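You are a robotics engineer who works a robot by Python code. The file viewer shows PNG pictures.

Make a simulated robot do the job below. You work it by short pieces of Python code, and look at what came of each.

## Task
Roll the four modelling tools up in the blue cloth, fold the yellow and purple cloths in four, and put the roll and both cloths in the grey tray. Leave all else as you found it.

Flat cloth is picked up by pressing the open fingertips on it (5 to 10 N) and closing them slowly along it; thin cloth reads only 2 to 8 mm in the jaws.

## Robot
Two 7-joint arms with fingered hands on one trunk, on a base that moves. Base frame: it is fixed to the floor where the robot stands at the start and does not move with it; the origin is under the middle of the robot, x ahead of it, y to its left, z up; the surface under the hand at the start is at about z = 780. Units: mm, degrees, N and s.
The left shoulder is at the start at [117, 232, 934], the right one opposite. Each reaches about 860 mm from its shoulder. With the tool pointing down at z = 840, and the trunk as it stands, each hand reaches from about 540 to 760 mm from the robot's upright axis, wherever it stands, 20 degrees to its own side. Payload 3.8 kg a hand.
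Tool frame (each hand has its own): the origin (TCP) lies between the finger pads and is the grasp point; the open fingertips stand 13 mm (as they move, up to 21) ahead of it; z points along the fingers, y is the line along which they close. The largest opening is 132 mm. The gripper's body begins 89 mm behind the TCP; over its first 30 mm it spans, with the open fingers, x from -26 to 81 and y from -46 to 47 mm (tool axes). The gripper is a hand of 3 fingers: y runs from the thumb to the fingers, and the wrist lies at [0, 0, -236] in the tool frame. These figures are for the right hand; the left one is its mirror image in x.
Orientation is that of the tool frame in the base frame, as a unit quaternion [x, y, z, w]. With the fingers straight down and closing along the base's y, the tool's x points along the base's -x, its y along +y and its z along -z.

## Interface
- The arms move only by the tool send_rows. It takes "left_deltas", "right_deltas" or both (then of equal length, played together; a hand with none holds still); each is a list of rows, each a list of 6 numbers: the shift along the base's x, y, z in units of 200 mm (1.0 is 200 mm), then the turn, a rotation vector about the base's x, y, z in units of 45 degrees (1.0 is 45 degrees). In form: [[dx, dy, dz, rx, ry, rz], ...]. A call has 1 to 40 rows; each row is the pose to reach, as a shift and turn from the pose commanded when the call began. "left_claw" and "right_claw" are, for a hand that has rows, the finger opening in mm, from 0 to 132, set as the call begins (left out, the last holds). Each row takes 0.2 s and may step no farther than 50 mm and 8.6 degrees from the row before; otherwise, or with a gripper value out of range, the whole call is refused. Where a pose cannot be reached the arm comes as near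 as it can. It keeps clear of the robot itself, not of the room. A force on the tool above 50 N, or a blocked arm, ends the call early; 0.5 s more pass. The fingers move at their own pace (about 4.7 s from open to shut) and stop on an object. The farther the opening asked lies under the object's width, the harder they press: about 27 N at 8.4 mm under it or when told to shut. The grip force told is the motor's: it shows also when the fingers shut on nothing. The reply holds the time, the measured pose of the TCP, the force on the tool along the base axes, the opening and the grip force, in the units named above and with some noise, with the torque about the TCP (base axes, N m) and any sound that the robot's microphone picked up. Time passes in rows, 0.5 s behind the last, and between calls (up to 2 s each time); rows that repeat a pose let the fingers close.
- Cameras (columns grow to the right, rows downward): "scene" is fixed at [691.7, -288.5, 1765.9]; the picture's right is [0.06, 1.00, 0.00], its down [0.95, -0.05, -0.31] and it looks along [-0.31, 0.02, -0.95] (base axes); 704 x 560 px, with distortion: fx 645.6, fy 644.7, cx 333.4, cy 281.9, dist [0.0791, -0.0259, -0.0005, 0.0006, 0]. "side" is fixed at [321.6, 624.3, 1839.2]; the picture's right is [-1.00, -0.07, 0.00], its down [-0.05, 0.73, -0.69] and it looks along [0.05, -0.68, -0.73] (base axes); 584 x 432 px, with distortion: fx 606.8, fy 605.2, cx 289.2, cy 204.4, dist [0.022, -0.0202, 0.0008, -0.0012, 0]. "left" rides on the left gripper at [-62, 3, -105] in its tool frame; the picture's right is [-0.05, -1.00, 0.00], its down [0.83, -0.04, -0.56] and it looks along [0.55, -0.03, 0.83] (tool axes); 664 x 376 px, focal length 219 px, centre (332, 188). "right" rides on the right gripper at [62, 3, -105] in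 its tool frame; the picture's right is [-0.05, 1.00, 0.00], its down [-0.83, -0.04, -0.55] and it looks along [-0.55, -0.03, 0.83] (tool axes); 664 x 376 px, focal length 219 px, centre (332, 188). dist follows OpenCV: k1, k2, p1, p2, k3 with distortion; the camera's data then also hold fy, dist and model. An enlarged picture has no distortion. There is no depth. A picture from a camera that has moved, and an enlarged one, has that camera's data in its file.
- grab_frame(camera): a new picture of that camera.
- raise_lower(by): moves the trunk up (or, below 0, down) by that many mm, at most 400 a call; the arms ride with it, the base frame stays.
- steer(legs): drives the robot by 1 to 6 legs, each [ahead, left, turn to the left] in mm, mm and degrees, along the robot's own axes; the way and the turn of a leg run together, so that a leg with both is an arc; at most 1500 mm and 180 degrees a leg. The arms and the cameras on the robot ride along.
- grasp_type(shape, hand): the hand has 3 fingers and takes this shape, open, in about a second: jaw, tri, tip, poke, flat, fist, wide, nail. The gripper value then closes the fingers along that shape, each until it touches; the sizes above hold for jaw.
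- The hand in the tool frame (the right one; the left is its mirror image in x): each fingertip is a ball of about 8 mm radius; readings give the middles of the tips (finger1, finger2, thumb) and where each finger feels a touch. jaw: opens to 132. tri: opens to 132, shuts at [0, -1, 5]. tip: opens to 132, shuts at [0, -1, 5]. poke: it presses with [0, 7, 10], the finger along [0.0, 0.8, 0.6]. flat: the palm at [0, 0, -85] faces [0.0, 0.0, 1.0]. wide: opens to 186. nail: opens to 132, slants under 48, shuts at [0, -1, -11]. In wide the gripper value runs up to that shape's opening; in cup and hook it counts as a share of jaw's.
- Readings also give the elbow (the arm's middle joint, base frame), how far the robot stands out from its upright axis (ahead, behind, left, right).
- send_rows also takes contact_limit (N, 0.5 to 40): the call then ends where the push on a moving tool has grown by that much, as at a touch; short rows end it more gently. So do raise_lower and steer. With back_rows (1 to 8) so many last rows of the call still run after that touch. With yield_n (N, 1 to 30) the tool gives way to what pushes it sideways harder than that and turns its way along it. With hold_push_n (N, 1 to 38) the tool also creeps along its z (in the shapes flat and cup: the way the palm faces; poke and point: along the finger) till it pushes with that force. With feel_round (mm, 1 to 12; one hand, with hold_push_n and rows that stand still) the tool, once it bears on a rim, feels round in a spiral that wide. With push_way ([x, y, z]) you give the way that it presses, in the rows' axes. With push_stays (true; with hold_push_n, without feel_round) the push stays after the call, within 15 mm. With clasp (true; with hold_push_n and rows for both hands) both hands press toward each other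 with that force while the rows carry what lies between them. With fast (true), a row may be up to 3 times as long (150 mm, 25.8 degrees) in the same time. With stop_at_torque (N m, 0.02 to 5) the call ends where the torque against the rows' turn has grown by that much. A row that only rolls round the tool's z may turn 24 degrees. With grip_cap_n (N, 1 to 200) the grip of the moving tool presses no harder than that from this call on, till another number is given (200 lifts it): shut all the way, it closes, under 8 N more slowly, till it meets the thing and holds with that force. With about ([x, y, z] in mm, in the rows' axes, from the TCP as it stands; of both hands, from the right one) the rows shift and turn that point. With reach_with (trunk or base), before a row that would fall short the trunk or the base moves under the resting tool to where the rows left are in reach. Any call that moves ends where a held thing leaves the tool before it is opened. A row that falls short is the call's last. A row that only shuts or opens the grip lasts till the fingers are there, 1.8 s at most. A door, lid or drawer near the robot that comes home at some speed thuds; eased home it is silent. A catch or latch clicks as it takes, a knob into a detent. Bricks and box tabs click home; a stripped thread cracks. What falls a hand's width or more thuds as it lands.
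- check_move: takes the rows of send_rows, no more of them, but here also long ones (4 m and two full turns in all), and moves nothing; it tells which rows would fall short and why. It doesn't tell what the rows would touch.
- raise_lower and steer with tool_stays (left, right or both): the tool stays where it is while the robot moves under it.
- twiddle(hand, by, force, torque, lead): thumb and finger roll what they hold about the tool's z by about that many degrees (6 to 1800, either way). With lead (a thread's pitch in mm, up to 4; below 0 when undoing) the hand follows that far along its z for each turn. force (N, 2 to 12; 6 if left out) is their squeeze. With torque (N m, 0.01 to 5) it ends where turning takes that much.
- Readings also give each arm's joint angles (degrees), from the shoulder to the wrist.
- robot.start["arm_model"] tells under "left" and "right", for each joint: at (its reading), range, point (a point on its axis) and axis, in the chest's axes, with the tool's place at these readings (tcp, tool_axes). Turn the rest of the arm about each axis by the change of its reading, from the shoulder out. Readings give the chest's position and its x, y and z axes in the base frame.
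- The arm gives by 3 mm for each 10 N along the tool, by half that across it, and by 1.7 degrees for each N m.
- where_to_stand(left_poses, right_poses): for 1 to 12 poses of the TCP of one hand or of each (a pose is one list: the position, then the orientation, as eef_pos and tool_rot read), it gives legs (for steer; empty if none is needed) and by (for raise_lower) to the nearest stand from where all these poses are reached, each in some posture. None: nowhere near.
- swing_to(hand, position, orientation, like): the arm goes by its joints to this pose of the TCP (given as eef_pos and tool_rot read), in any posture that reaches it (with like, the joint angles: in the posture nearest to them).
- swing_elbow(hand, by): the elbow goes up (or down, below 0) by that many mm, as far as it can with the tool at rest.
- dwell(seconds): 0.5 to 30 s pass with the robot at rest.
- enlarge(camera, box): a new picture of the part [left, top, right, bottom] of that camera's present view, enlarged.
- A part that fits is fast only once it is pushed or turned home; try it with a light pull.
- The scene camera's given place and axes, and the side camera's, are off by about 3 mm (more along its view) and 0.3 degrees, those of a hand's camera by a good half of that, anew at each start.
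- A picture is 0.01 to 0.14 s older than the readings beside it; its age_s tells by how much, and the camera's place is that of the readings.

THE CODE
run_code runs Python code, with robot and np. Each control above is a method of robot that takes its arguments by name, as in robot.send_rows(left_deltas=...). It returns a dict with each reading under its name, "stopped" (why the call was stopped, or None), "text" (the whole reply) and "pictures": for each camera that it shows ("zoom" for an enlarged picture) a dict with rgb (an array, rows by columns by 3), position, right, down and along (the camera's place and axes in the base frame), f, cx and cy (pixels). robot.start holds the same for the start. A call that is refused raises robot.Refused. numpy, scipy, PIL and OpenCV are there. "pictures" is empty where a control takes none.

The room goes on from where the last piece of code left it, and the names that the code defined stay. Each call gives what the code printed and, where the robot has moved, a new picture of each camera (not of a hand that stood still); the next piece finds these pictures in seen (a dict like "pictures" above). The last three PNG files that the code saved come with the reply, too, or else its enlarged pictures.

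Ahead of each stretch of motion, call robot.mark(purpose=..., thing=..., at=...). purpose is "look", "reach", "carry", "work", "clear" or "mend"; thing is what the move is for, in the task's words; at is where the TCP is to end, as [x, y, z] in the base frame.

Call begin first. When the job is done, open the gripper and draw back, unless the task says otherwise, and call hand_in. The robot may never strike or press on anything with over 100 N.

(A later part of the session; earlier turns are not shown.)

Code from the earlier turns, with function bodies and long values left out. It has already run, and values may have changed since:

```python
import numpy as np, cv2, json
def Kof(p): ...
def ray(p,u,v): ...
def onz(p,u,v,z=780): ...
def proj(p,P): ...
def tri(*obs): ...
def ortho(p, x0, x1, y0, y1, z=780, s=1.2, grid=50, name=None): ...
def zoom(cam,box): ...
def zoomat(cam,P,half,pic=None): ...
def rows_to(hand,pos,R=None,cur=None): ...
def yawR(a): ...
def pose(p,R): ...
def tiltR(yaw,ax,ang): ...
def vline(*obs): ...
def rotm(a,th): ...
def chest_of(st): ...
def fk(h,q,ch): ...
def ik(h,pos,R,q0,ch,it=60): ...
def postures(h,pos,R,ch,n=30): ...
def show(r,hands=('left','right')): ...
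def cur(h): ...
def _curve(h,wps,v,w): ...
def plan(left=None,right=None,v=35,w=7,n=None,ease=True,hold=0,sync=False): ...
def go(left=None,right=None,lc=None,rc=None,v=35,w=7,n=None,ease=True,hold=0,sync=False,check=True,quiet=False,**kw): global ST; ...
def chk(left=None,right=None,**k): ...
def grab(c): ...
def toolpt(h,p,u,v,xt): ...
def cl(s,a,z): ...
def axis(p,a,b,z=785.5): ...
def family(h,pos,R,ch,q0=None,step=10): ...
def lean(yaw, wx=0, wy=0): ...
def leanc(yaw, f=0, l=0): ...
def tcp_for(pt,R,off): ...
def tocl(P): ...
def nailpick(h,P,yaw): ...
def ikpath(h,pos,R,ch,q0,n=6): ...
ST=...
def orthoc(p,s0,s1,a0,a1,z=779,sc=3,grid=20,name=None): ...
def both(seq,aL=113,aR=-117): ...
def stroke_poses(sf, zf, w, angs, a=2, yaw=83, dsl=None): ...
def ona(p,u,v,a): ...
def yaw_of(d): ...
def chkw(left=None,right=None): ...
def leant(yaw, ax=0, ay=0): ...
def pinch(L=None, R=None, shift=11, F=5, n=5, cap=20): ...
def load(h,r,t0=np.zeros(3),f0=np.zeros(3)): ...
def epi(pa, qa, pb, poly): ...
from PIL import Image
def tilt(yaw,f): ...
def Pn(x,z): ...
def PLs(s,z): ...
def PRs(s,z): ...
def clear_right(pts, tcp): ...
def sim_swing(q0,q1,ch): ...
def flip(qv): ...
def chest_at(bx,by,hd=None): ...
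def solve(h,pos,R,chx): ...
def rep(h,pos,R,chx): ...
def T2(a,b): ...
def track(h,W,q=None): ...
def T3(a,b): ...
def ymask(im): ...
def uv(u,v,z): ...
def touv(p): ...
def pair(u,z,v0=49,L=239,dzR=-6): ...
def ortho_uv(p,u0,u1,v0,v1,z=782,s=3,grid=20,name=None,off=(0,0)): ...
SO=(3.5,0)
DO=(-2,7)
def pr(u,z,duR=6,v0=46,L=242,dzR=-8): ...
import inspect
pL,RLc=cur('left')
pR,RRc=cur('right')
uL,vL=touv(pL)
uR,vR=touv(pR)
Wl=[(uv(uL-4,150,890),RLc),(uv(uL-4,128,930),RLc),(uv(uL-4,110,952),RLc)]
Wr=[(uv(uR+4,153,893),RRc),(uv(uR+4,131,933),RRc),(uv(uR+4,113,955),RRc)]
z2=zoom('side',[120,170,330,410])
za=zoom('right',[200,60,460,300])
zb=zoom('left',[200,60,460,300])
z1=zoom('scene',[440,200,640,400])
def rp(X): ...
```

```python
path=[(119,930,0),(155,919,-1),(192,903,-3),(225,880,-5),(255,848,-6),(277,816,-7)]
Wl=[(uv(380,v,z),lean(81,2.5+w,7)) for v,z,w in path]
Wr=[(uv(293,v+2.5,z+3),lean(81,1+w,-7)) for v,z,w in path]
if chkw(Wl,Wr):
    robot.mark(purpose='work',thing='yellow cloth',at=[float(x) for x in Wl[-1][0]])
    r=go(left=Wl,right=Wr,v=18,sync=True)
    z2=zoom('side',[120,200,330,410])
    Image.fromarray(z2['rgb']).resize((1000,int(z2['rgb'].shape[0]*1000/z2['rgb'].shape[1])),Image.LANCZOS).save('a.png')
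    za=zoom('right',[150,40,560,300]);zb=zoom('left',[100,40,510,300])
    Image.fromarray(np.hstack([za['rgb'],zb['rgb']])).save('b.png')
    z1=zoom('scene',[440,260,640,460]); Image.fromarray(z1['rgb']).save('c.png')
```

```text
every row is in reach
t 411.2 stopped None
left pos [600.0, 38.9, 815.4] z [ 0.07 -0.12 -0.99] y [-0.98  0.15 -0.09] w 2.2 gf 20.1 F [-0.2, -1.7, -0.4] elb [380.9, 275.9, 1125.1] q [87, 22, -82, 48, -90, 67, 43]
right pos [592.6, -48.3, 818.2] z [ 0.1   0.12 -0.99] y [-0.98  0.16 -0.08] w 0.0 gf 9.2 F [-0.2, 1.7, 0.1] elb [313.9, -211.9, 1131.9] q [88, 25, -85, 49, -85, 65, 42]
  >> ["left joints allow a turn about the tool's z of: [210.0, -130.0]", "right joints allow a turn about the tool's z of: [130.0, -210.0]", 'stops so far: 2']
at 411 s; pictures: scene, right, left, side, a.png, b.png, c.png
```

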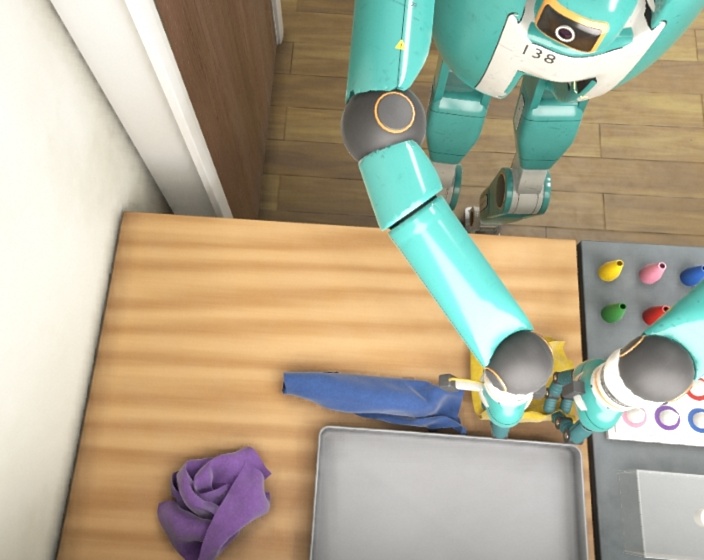

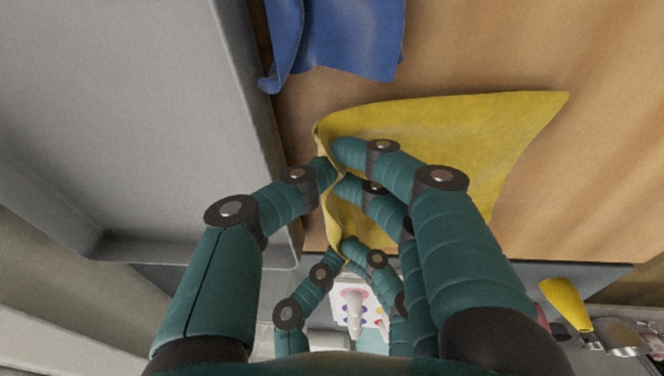

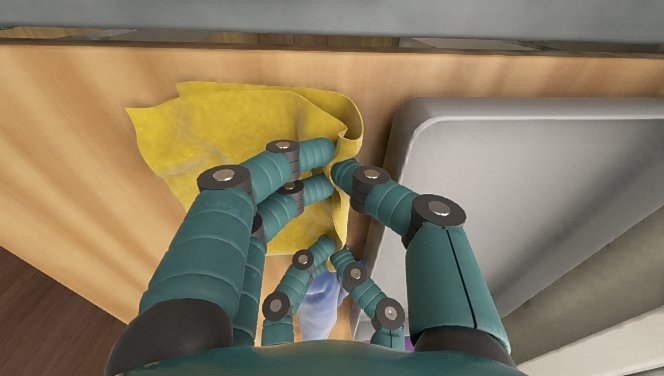

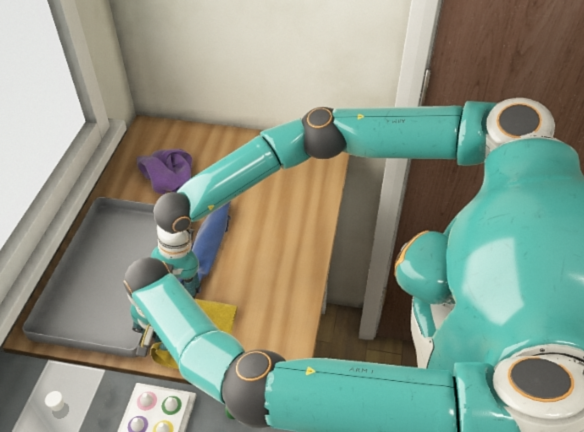

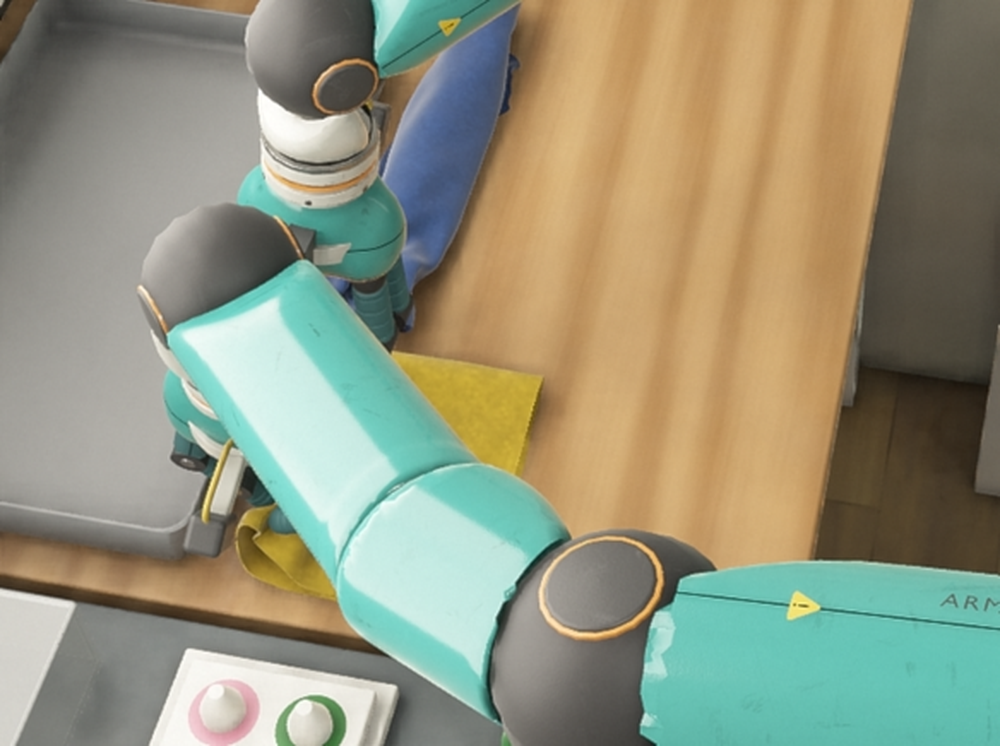

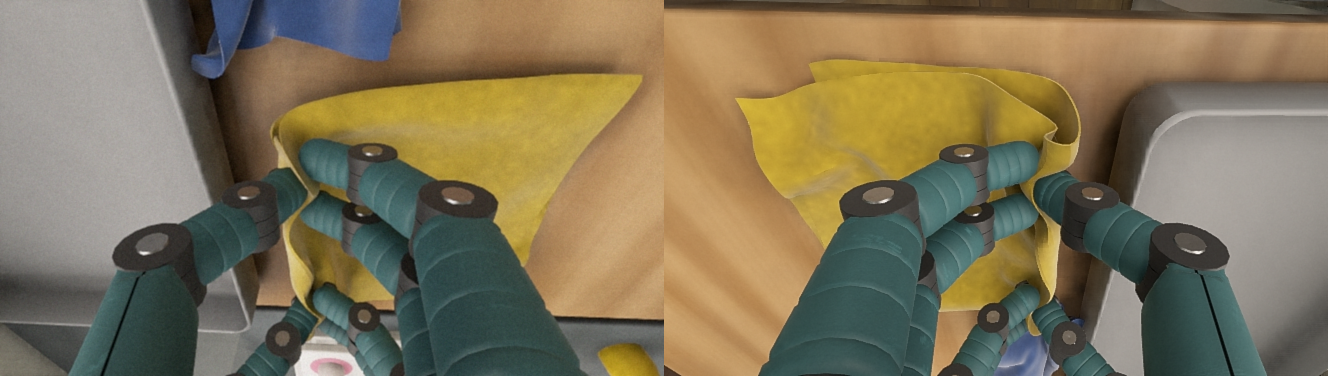

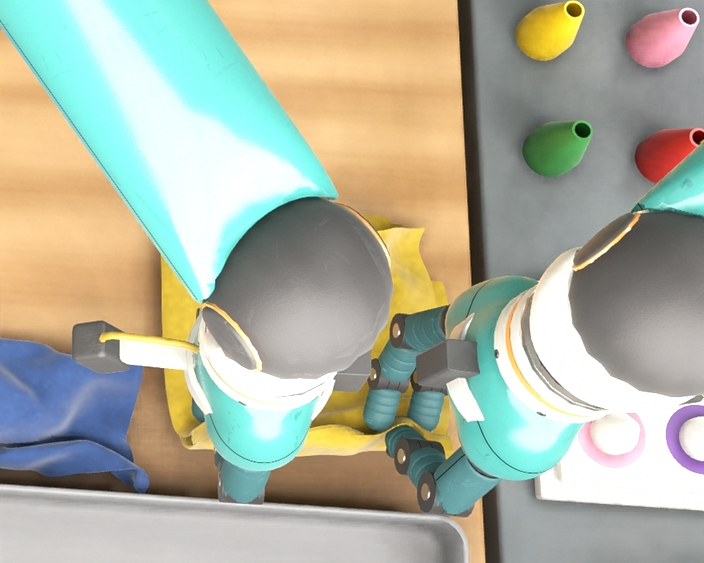

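```python
p1=zoom('scene',[145,435,285,560]); p2=zoom('side',[120,135,210,205])
Image.fromarray(p1['rgb']).resize((1120,int(p1['rgb'].shape[0]*1120/p1['rgb'].shape[1])),Image.LANCZOS).save('a.png')
Image.fromarray(p2['rgb']).resize((1168,int(p2['rgb'].shape[0]*1168/p2['rgb'].shape[1])),Image.LANCZOS).save('b.png')
print(p1['rgb'].shape,p2['rgb'].shape)
```

```text
(563, 704, 3) (436, 584, 3)
at 411 s; pictures: a.png, b.png
```

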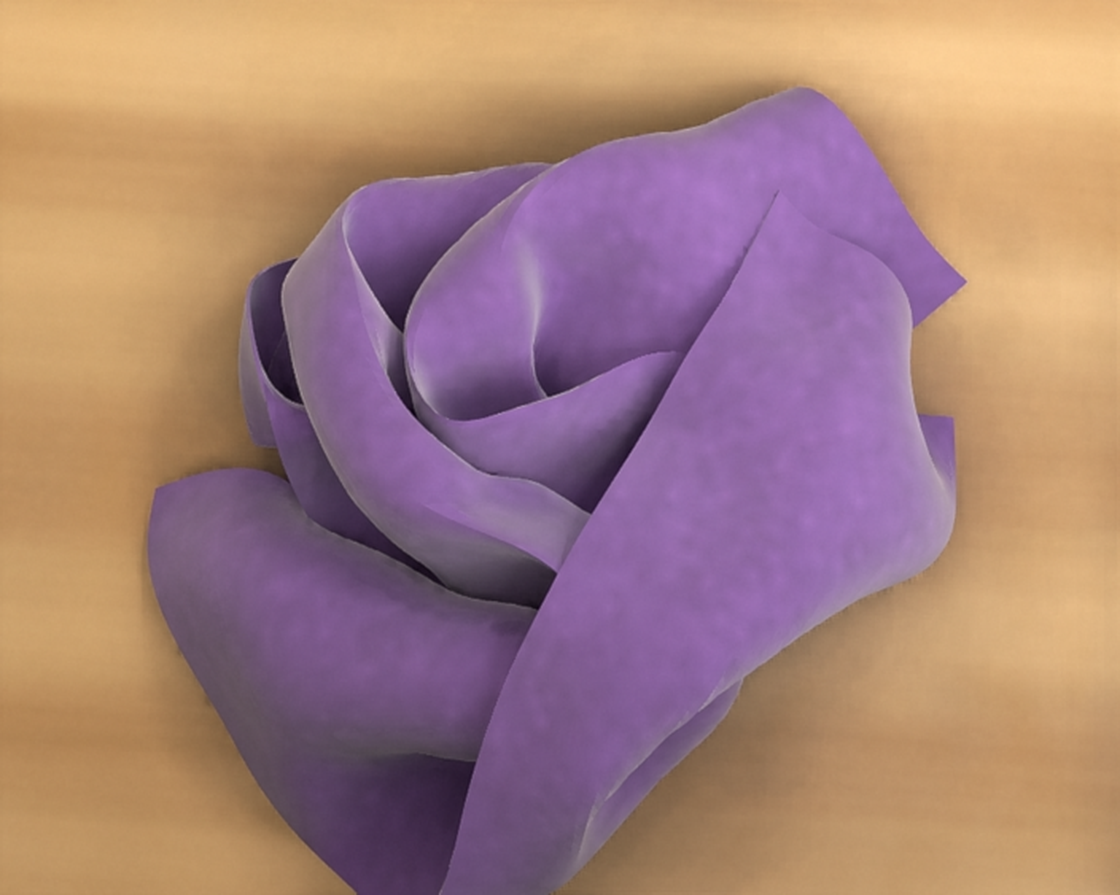

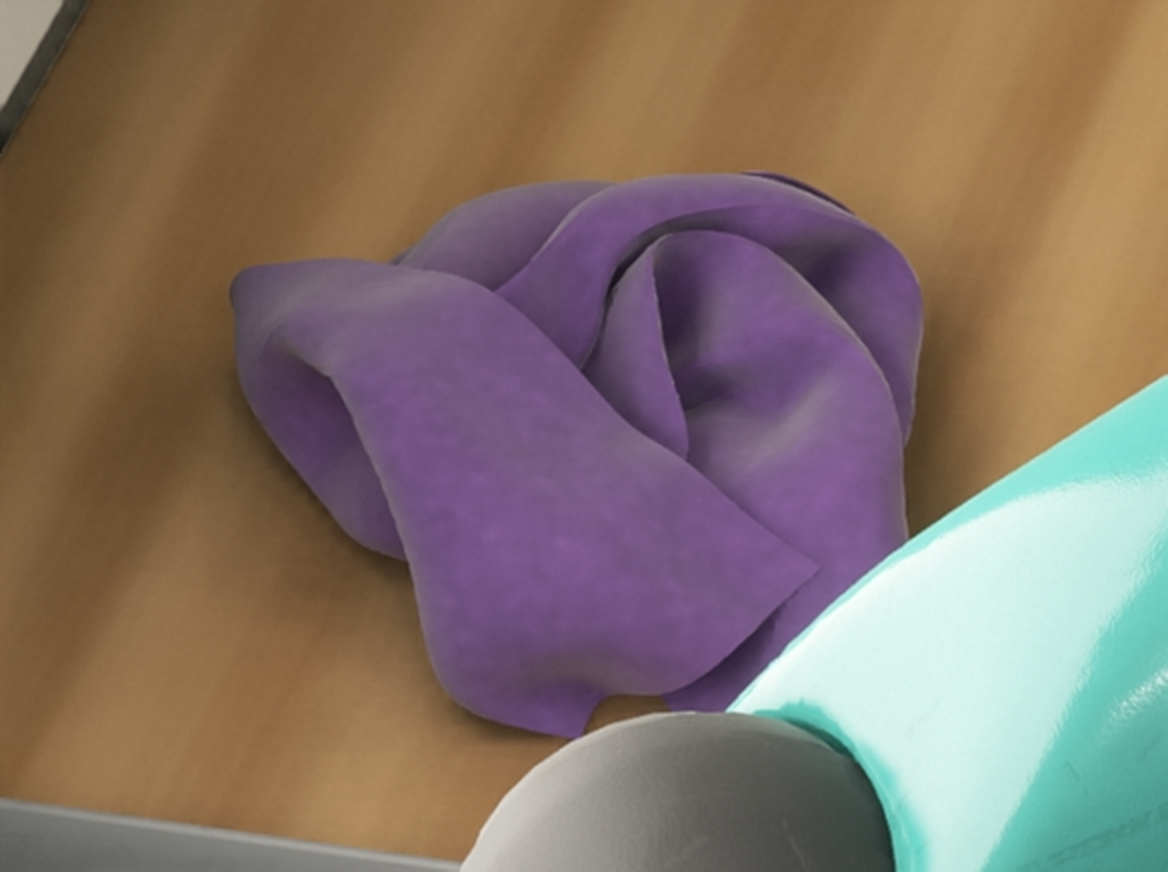

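```python
k1=704/1120; k2=0.5
print('A',tri((p1,778*k1,192*k1),(p2,820*k2,570*k2)))
print('C',tri((p1,953*k1,418*k1),(p2,583*k2,737*k2)))
print('B',onz(p1,965*k1,283*k1,781)+np.r_[SO,0])
def curve_tri(pa,A,pb,B,n=40):
    A=np.array(A,float);B=np.array(B,float)
    t=np.linspace(0,len(B)-1,400); Bi=np.c_[np.interp(t,np.arange(len(B)),B[:,0]),np.interp(t,np.arange(len(B)),B[:,1])]
    out=[]
    for a in A:
        best=min((tri((pa,*a),(pb,*b)) for b in Bi[::2]),key=lambda x:x[1][0]); out.append(best); print(a.round(0),best)
    return out
_=curve_tri(p1,np.array([(778,192),(820,228),(870,252),(905,290),(912,350),(918,410)])*k1,p2,np.array([(820,570),(770,620),(720,665),(680,690),(650,696),(610,697),(590,715),(583,737)])*k2)
im=ortho(p1,600,720,-470,-350,z=785,s=8,grid=10,name='a.png')
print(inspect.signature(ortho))
```

```text
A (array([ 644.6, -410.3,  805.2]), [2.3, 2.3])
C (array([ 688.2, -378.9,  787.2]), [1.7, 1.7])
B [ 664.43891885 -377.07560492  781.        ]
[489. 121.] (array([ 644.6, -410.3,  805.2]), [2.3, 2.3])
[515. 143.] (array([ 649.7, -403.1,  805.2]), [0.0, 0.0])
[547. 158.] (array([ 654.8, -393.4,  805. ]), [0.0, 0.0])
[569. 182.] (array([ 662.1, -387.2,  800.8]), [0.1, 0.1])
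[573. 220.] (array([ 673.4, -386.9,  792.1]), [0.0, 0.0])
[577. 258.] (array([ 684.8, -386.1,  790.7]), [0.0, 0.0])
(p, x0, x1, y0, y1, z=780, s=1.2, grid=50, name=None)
at 411 s; pictures: a.png
```

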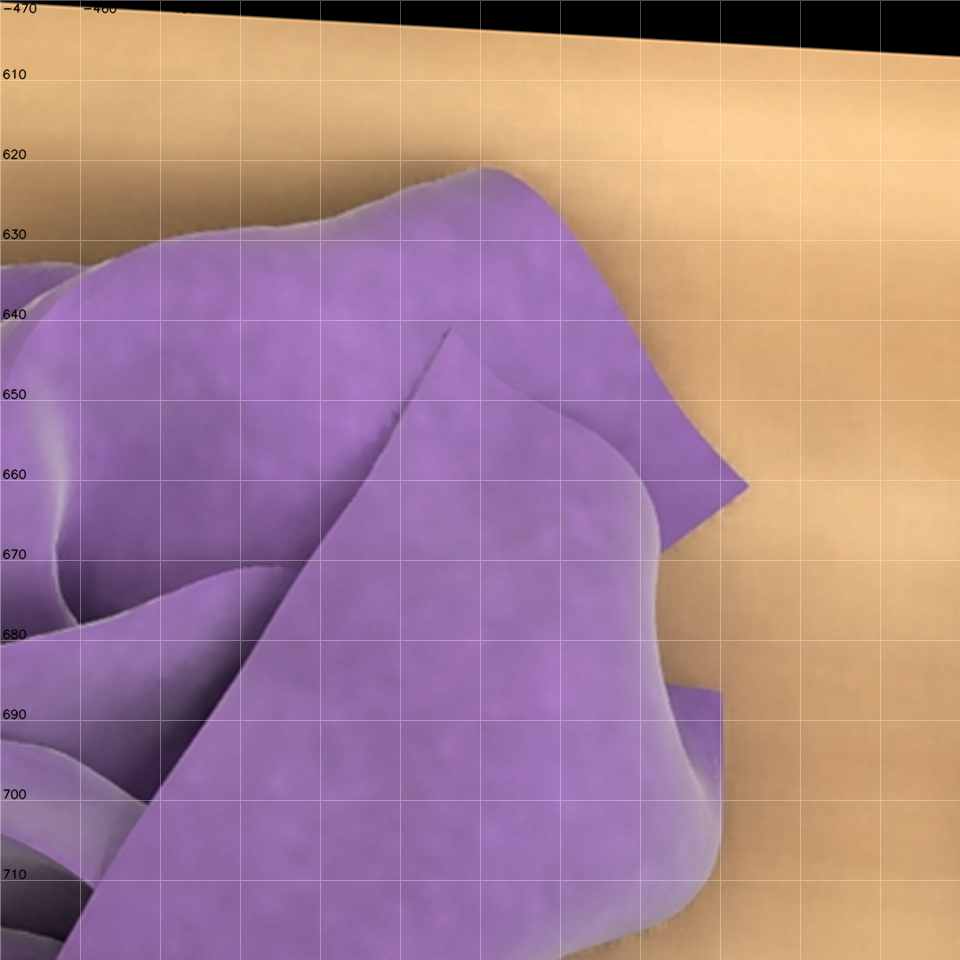

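```python
def leanaz(yaw,az,th):
    # wrist leaned by th toward azimuth az
    return lean(yaw,th*np.cos(np.radians(az)),th*np.sin(np.radians(az)))
RA=leanaz(96,186,40)
pL,RLc=cur('left'); pR,RRc=cur('right')
Wl0=[(uv(380,281,822),RLc),(uv(380,289,836),RLc),(uv(380,292,865),lean(81,-9,8))]
Wr0=[(uv(293,283,825),RRc),(uv(293,291,839),RRc),(uv(290,294,868),lean(81,-10,-8))]
Wl1=[(np.array([545,80,920.]),lean(85,-5,35)),(np.array([470,110,950.]),lean(90,0,65))]
Wr1=[(np.array([600,-230,885.]),lean(88,-26,-6)),(np.array([612,-412,850.]),RA)]
track('left',Wl0+Wl1); track('right',Wr0+Wr1+[(np.array([655,-410,795.]),RA)])
chkw(Wl0+Wl1,Wr0+Wr1+[(np.array([655,-410,795.]),RA)])
```

```text
l [604.  38. 822.] err 0.0 [88, 22, -82, 47, -90, 68, 41] elb [ 382.  272. 1128.] 
l [612.  37. 836.] err 0.0 [89, 21, -81, 44, -89, 69, 40] elb [ 382.  266. 1135.] 
l [615.  37. 865.] err 0.2 [91, 27, -82, 56, -92, 67, 47] elb [ 388.  293. 1154.] 
l [545.  80. 920.] err 0.0 [77, 54, -69, 91, -81, 52, 50] elb [ 355.  459. 1146.] 
l [470. 110. 950.] err 0.0 [50, 64, -49, 104, -52, 40, 25] elb [ 273.  547. 1083.] 
r [596. -48. 825.] err 0.0 [88, 25, -85, 48, -85, 66, 41] elb [ 315. -210. 1136.] clr 287
r [604. -49. 839.] err 0.0 [90, 24, -84, 45, -84, 68, 39] elb [ 317. -204. 1142.] clr 291
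r [606. -52. 868.] err 0.1 [91, 30, -84, 56, -86, 65, 45] elb [ 313. -233. 1161.] clr 271
r [ 600. -230.  885.] err 0.0 [85, 58, -85, 80, -97, 48, 38] elb [ 237. -374. 1183.] clr 127
r [ 612. -412.  850.] err 0.0 [70, 66, -79, 63, -82, 28, -5] elb [ 183. -416. 1141.] clr 62
r [ 655. -410.  795.] err 0.0 [67, 47, -70, 34, -71, 32, -28] elb [ 234. -351. 1082.] clr 145
every row is in reach
at 411 s; pictures: scene, side
```

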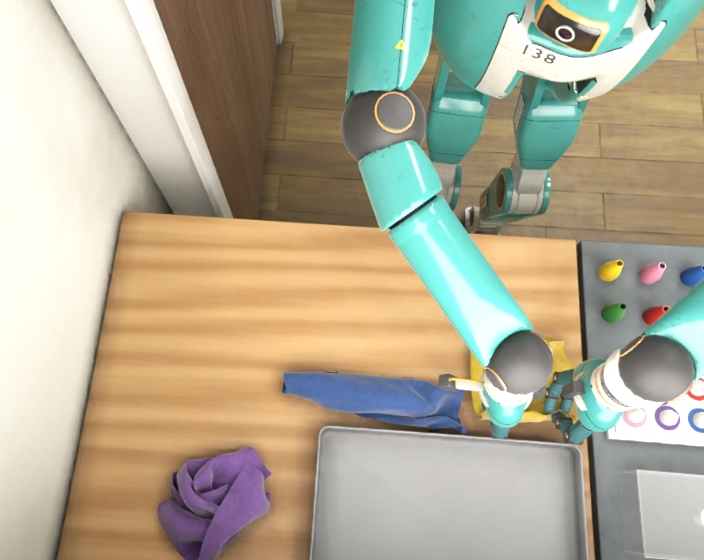

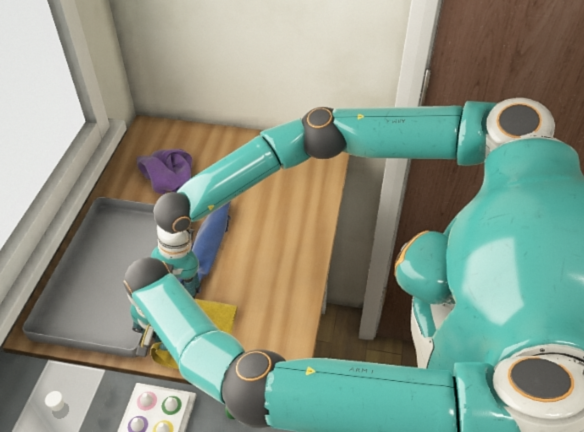

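```python
Wr1=[(np.array([635,-230,885.]),lean(88,-22,-6)),(np.array([652,-370,872.]),leanaz(94,187,36)),(np.array([650,-410,845.]),RA)]
Wl1=[(np.array([560,70,915.]),lean(84,-6,28)),(np.array([495,100,942.]),lean(88,-2,55)),(np.array([470,110,950.]),lean(90,0,65))]
track('right',Wr0+Wr1)
if chkw(Wl0+Wl1,Wr0+Wr1):
    robot.mark(purpose='clear',thing='yellow cloth',at=[float(x) for x in Wl0[-1][0]])
    go(left=Wl0[:2],right=Wr0[:2],lc=20,rc=20,n=6,sync=True)
    robot.mark(purpose='reach',thing='purple cloth',at=[655.,-410.,795.])
    go(left=Wl0[2:]+Wl1,right=Wr0[2:]+Wr1,lc=36,rc=36,v=35,w=7,sync=True)
    z1=zoom('scene',[440,300,620,450]); z2=zoom('side',[120,260,280,400])
    i1=ortho_uv(z1,230,450,130,330,z=786,s=3,off=SO); i2=ortho_uv(z2,230,450,130,330,z=786,s=3,off=DO)
    Image.fromarray(np.hstack([i1,i2])).save('a.png')
    Image.fromarray(z2['rgb']).resize((1000,int(z2['rgb'].shape[0]*1000/z2['rgb'].shape[1])),Image.LANCZOS).save('b.png')
    ra=zoom('right',[200,20,480,220]); Image.fromarray(ra['rgb']).resize((1328,752),Image.LANCZOS).save('c.png')
```

```text
r [596. -48. 825.] err 0.0 [88, 25, -85, 48, -85, 66, 41] elb [ 315. -210. 1136.] clr 287
r [604. -49. 839.] err 0.0 [90, 24, -84, 45, -84, 68, 39] elb [ 317. -204. 1142.] clr 291
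r [606. -52. 868.] err 0.1 [91, 30, -84, 56, -86, 65, 45] elb [ 313. -233. 1161.] clr 271
r [ 635. -230.  885.] err 0.0 [86, 49, -82, 62, -89, 54, 26] elb [ 267. -336. 1169.] clr 176
r [ 652. -370.  872.] err 0.1 [76, 57, -76, 55, -84, 38, -1] elb [ 226. -381. 1142.] clr 115
r [ 650. -410.  845.] err 0.0 [70, 56, -71, 48, -79, 33, -15] elb [ 217. -383. 1115.] clr 108
every row is in reach
t 413.0 stopped None
left pos [612.7, 37.7, 835.9] z [ 0.08 -0.12 -0.99] y [-0.98  0.15 -0.09] w 20.2 gf 0.1 F [-0.4, -0.3, -0.1] elb [382.1, 266.0, 1135.1] q [89, 21, -81, 44, -89, 69, 40]
right pos [604.2, -49.3, 839.4] z [ 0.1   0.12 -0.99] y [-0.98  0.16 -0.08] w 20.2 gf 0.0 F [-0.5, 0.0, -0.2] elb [317.0, -203.0, 1142.0] q [90, 24, -84, 45, -84, 68, 39]
  >> ["left joints allow a turn about the tool's z of: [210.0, -130.0]", "right joints allow a turn about the tool's z of: [130.0, -210.0]", 'stops so far: 2']
t 416.1 stopped None
left pos [470.5, 110.6, 950.9] z [ 0.01 -0.91 -0.42] y [-1. -0. -0.] w 35.6 gf 0.0 F [0.0, 0.0, -0.5] elb [272.9, 548.0, 1083.9] q [50, 65, -49, 104, -52, 40, 25]
right pos [649.6, -409.9, 845.2] z [ 0.64  0.07 -0.77] y [-0.76 -0.08 -0.64] w 35.3 gf 0.1 F [-0.3, 0.1, 0.0] elb [217.2, -382.9, 1116.1] q [70, 56, -72, 48, -78, 33, -16]
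  >> ["left joints allow a turn about the tool's z of: [210.0, -230.0]", "right joints allow a turn about the tool's z of: [240.0, -150.0]", 'stops so far: 2']
at 416 s; pictures: scene, right, left, side, a.png, b.png, c.png
```

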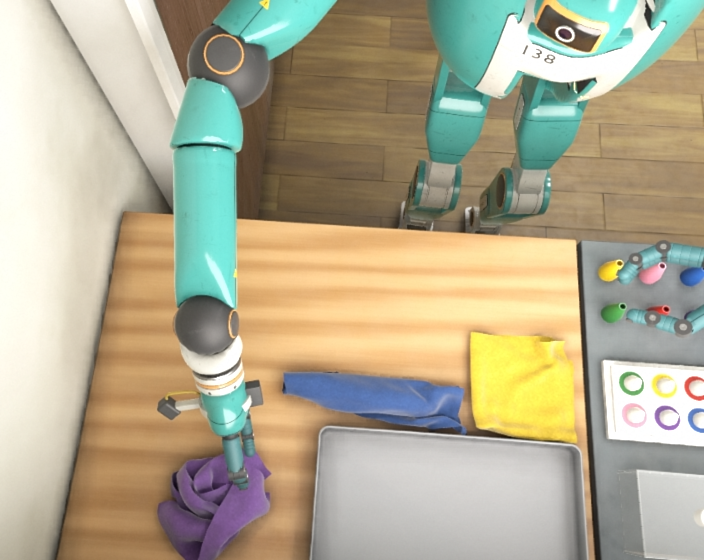

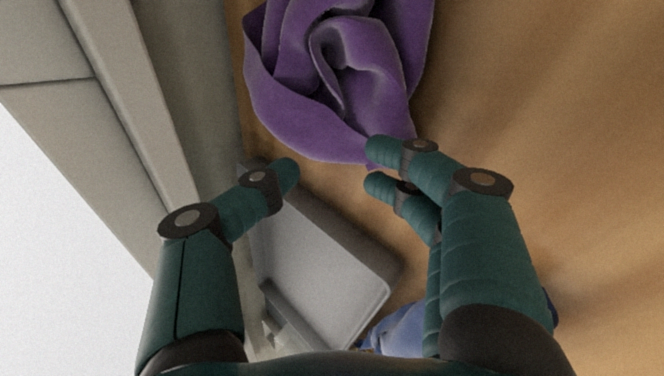

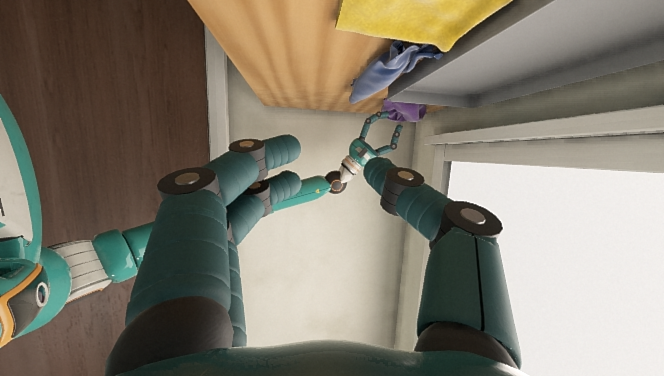

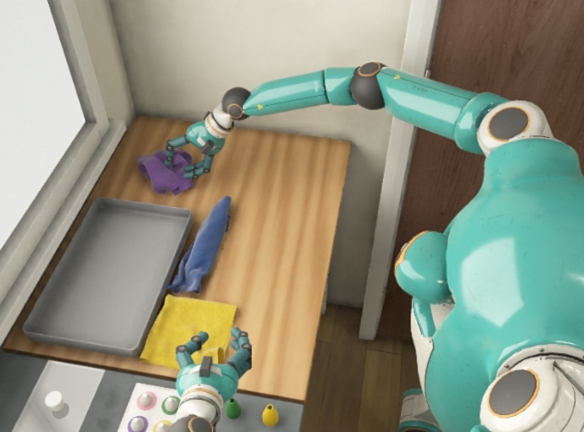

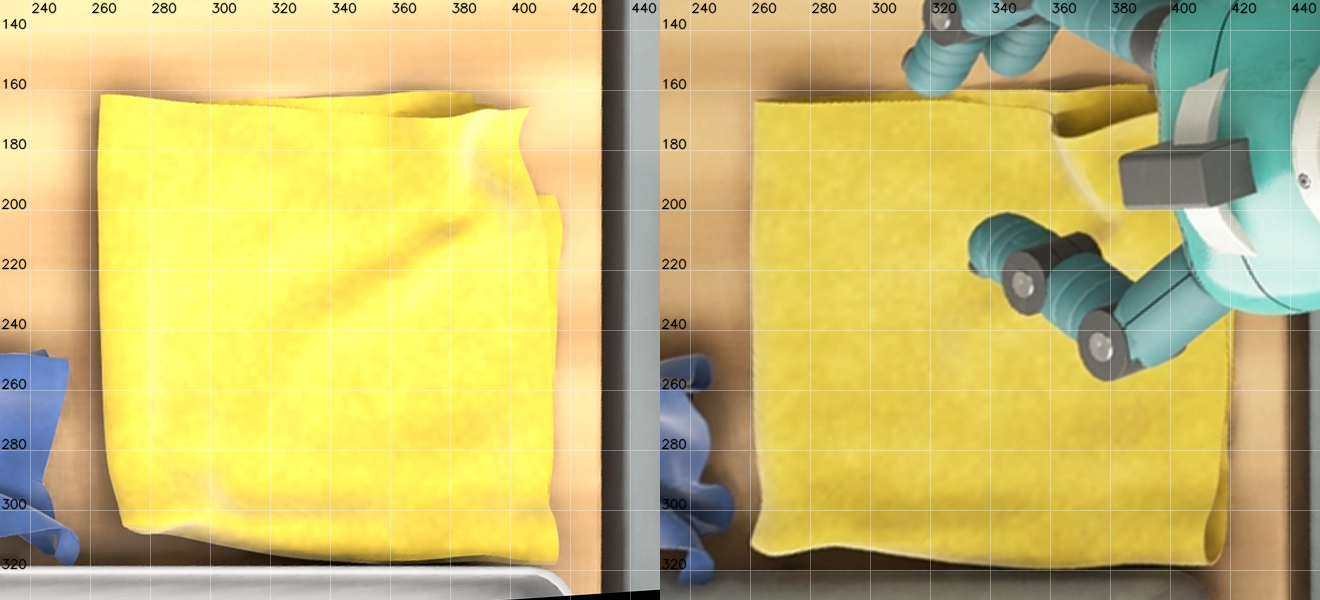

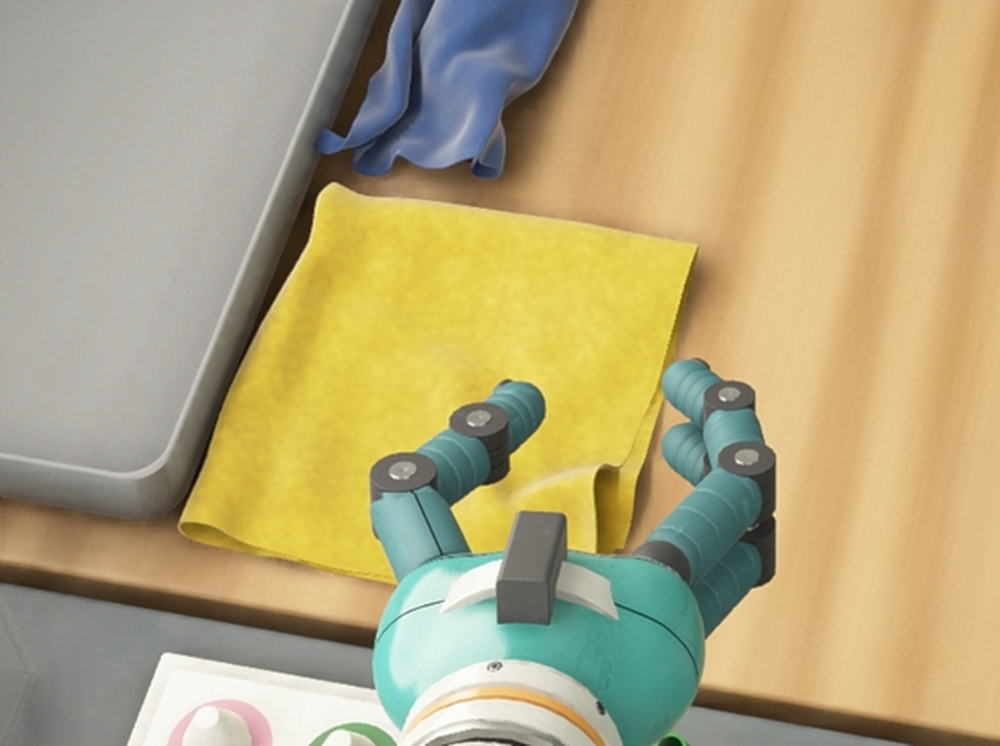

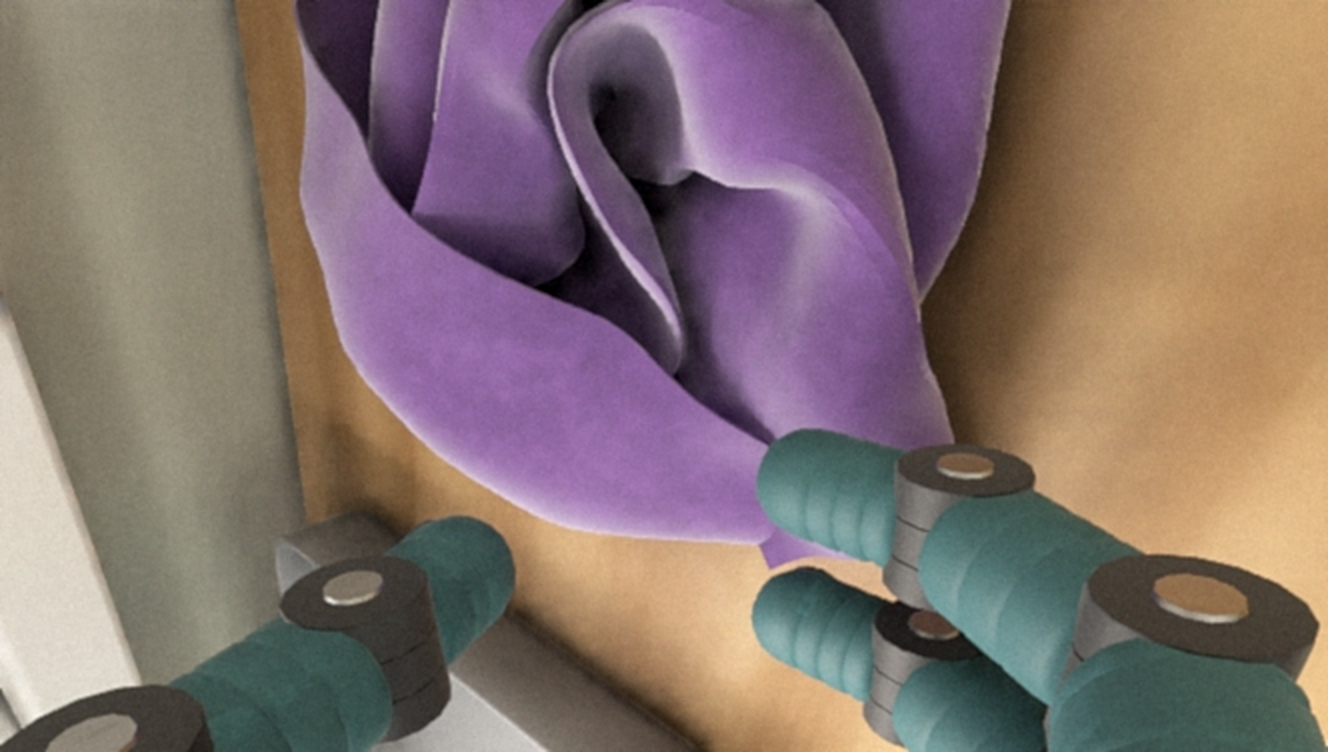

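```python
from PIL import ImageDraw
def proj(p,X):
    D=np.array(X,float)-np.array(p['position']); a=D@np.array(p['along'])
    return np.array([p['cx']+p['f']*(D@np.array(p['right']))/a,p['cy']+p.get('fy',p['f'])*(D@np.array(p['down']))/a]), p['f']/a
def tips(h):
    p,R=cur(h); return [p+R.apply(t) for t in ST[h+'_fingertips']]
def overlay(p,pts,name,W=1168,r=8):
    k=W/p['rgb'].shape[1]; im=Image.fromarray(p['rgb']).resize((W,int(p['rgb'].shape[0]*k)),Image.LANCZOS); d=ImageDraw.Draw(im)
    for X in pts:
        rr=r
        if len(X)==4: rr=X[3]; X=X[:3]
        q,s=proj(p,X); q=q*k; s=s*k*rr; d.ellipse([q[0]-s,q[1]-s,q[0]+s,q[1]+s],outline=(255,255,0))
    im.save(name); return k
q1=zoom('scene',[200,425,300,505]); q2=zoom('side',[145,135,225,195]); q3=zoom('left',[340,85,440,155])
A0=[646,-411,800,1.5]
print(overlay(q1,tips('right')+[A0],'a.png',1056),overlay(q2,tips('right')+[A0],'b.png'),overlay(q3,tips('right')+[A0],'c.png'))
print(np.round(tips('right'),1))
```

```text
1.5 2.0 1.7590361445783131
[[ 634.3 -423.3  825. ]
 [ 632.1 -399.9  823.9]
 [ 672.4 -407.3  859.9]]
at 416 s; pictures: a.png, b.png, c.png
```

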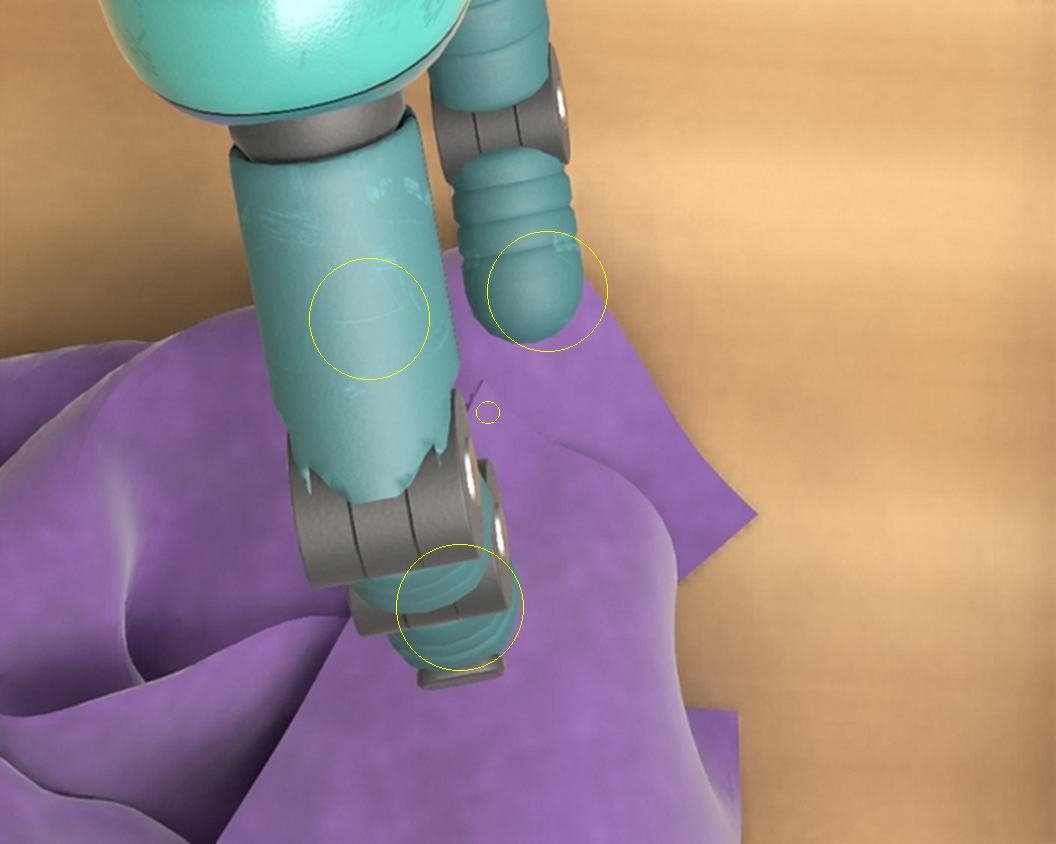

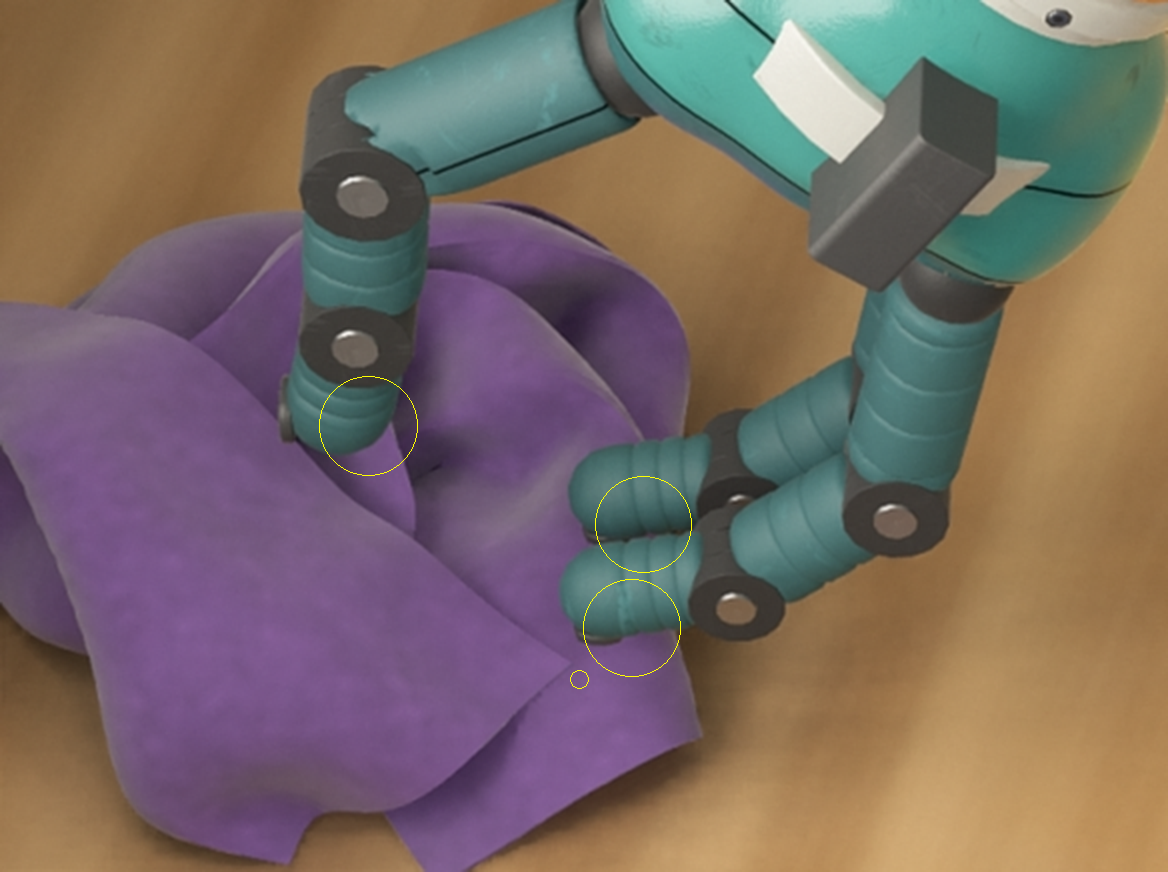

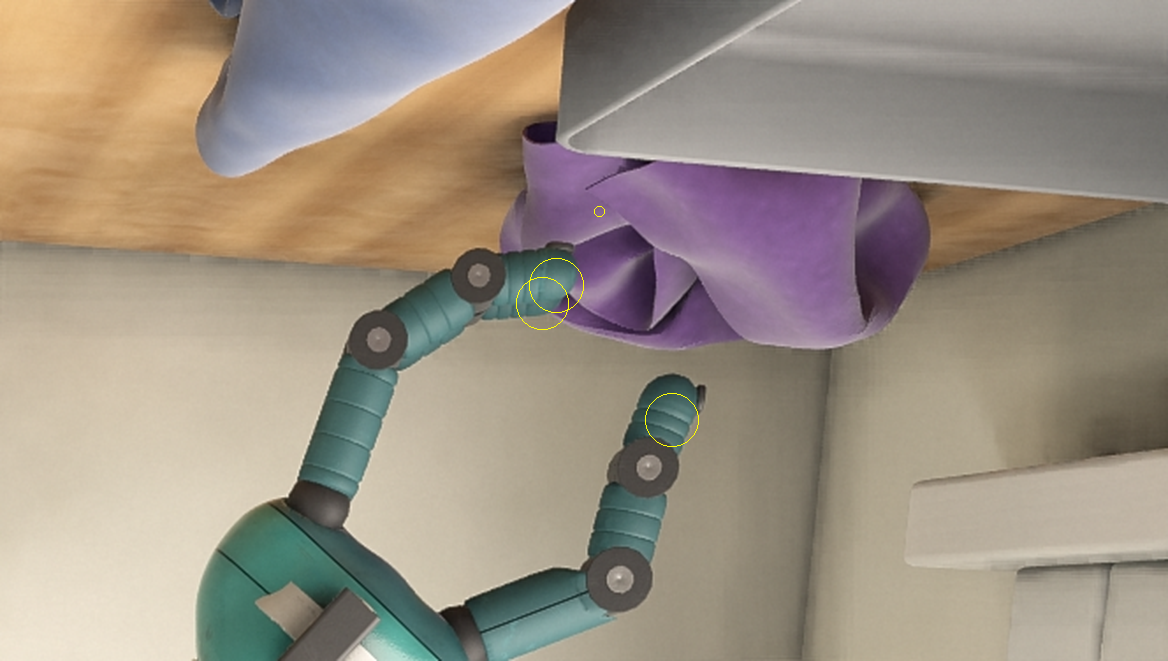

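```python
print(tri((q1,507/1.5,389/1.5),(q2,594/2,698/2),(q3,585/1.759,204/1.759)))
print(tri((q1,507/1.5,389/1.5),(q2,594/2,698/2)))
print('B tip',tri((q1,(757+24)/1.5,(514+8)/1.5),(q2,(440+24)/2,(888+33)/2)))
print('ridge',tri((q2,(700+24)/2,(737+33)/2),(q3,524/1.759,(134+13)/1.759)))
```

```text
(array([ 642.4, -408.7,  798.4]), [0.6, 0.9, 1.5])
(array([ 643.2, -408.5,  798.5]), [0.2, 0.2])
B tip (array([ 661.6, -373.7,  779.2]), [0.4, 0.4])
ridge (array([ 622. , -407.7,  783.6]), [0.9, 0.9])
at 416 s; pictures: none, as the robot has not moved
```

```python
def look3(extra=[]):
    global q1,q2,q3
    q1=zoom('scene',[200,425,300,505]); q2=zoom('side',[145,145,225,205]); q3=zoom('right',[240,70,440,220])
    Image.fromarray(q1['rgb']).save('a.png'); Image.fromarray(q2['rgb']).resize((1168,872),Image.LANCZOS).save('b.png'); Image.fromarray(q3['rgb']).resize((1328,752),Image.LANCZOS).save('c.png')
p,R=cur('right')
r=go(right=[(p+[3,2.3,-18],RA),(p+[5,2.6,-33],RA)],v=10)
look3(); print(np.round(tips('right'),1))
```

```text
t 417.4 stopped None
right pos [654.0, -406.9, 811.2] z [ 0.64  0.07 -0.76] y [-0.76 -0.08 -0.65] w 35.3 gf 0.1 F [-0.4, 0.1, 0.2] elb [227.0, -364.0, 1091.9] q [68, 51, -69, 40, -76, 32, -22]
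  >> ["right joints allow a turn about the tool's z of: [240.0, -150.0]", 'stops so far: 2']
[[ 638.9 -420.3  790.8]
 [ 636.7 -396.8  789.8]
 [ 676.6 -404.3  826.1]]
at 417 s; pictures: scene, right, side, a.png, b.png, c.png
```

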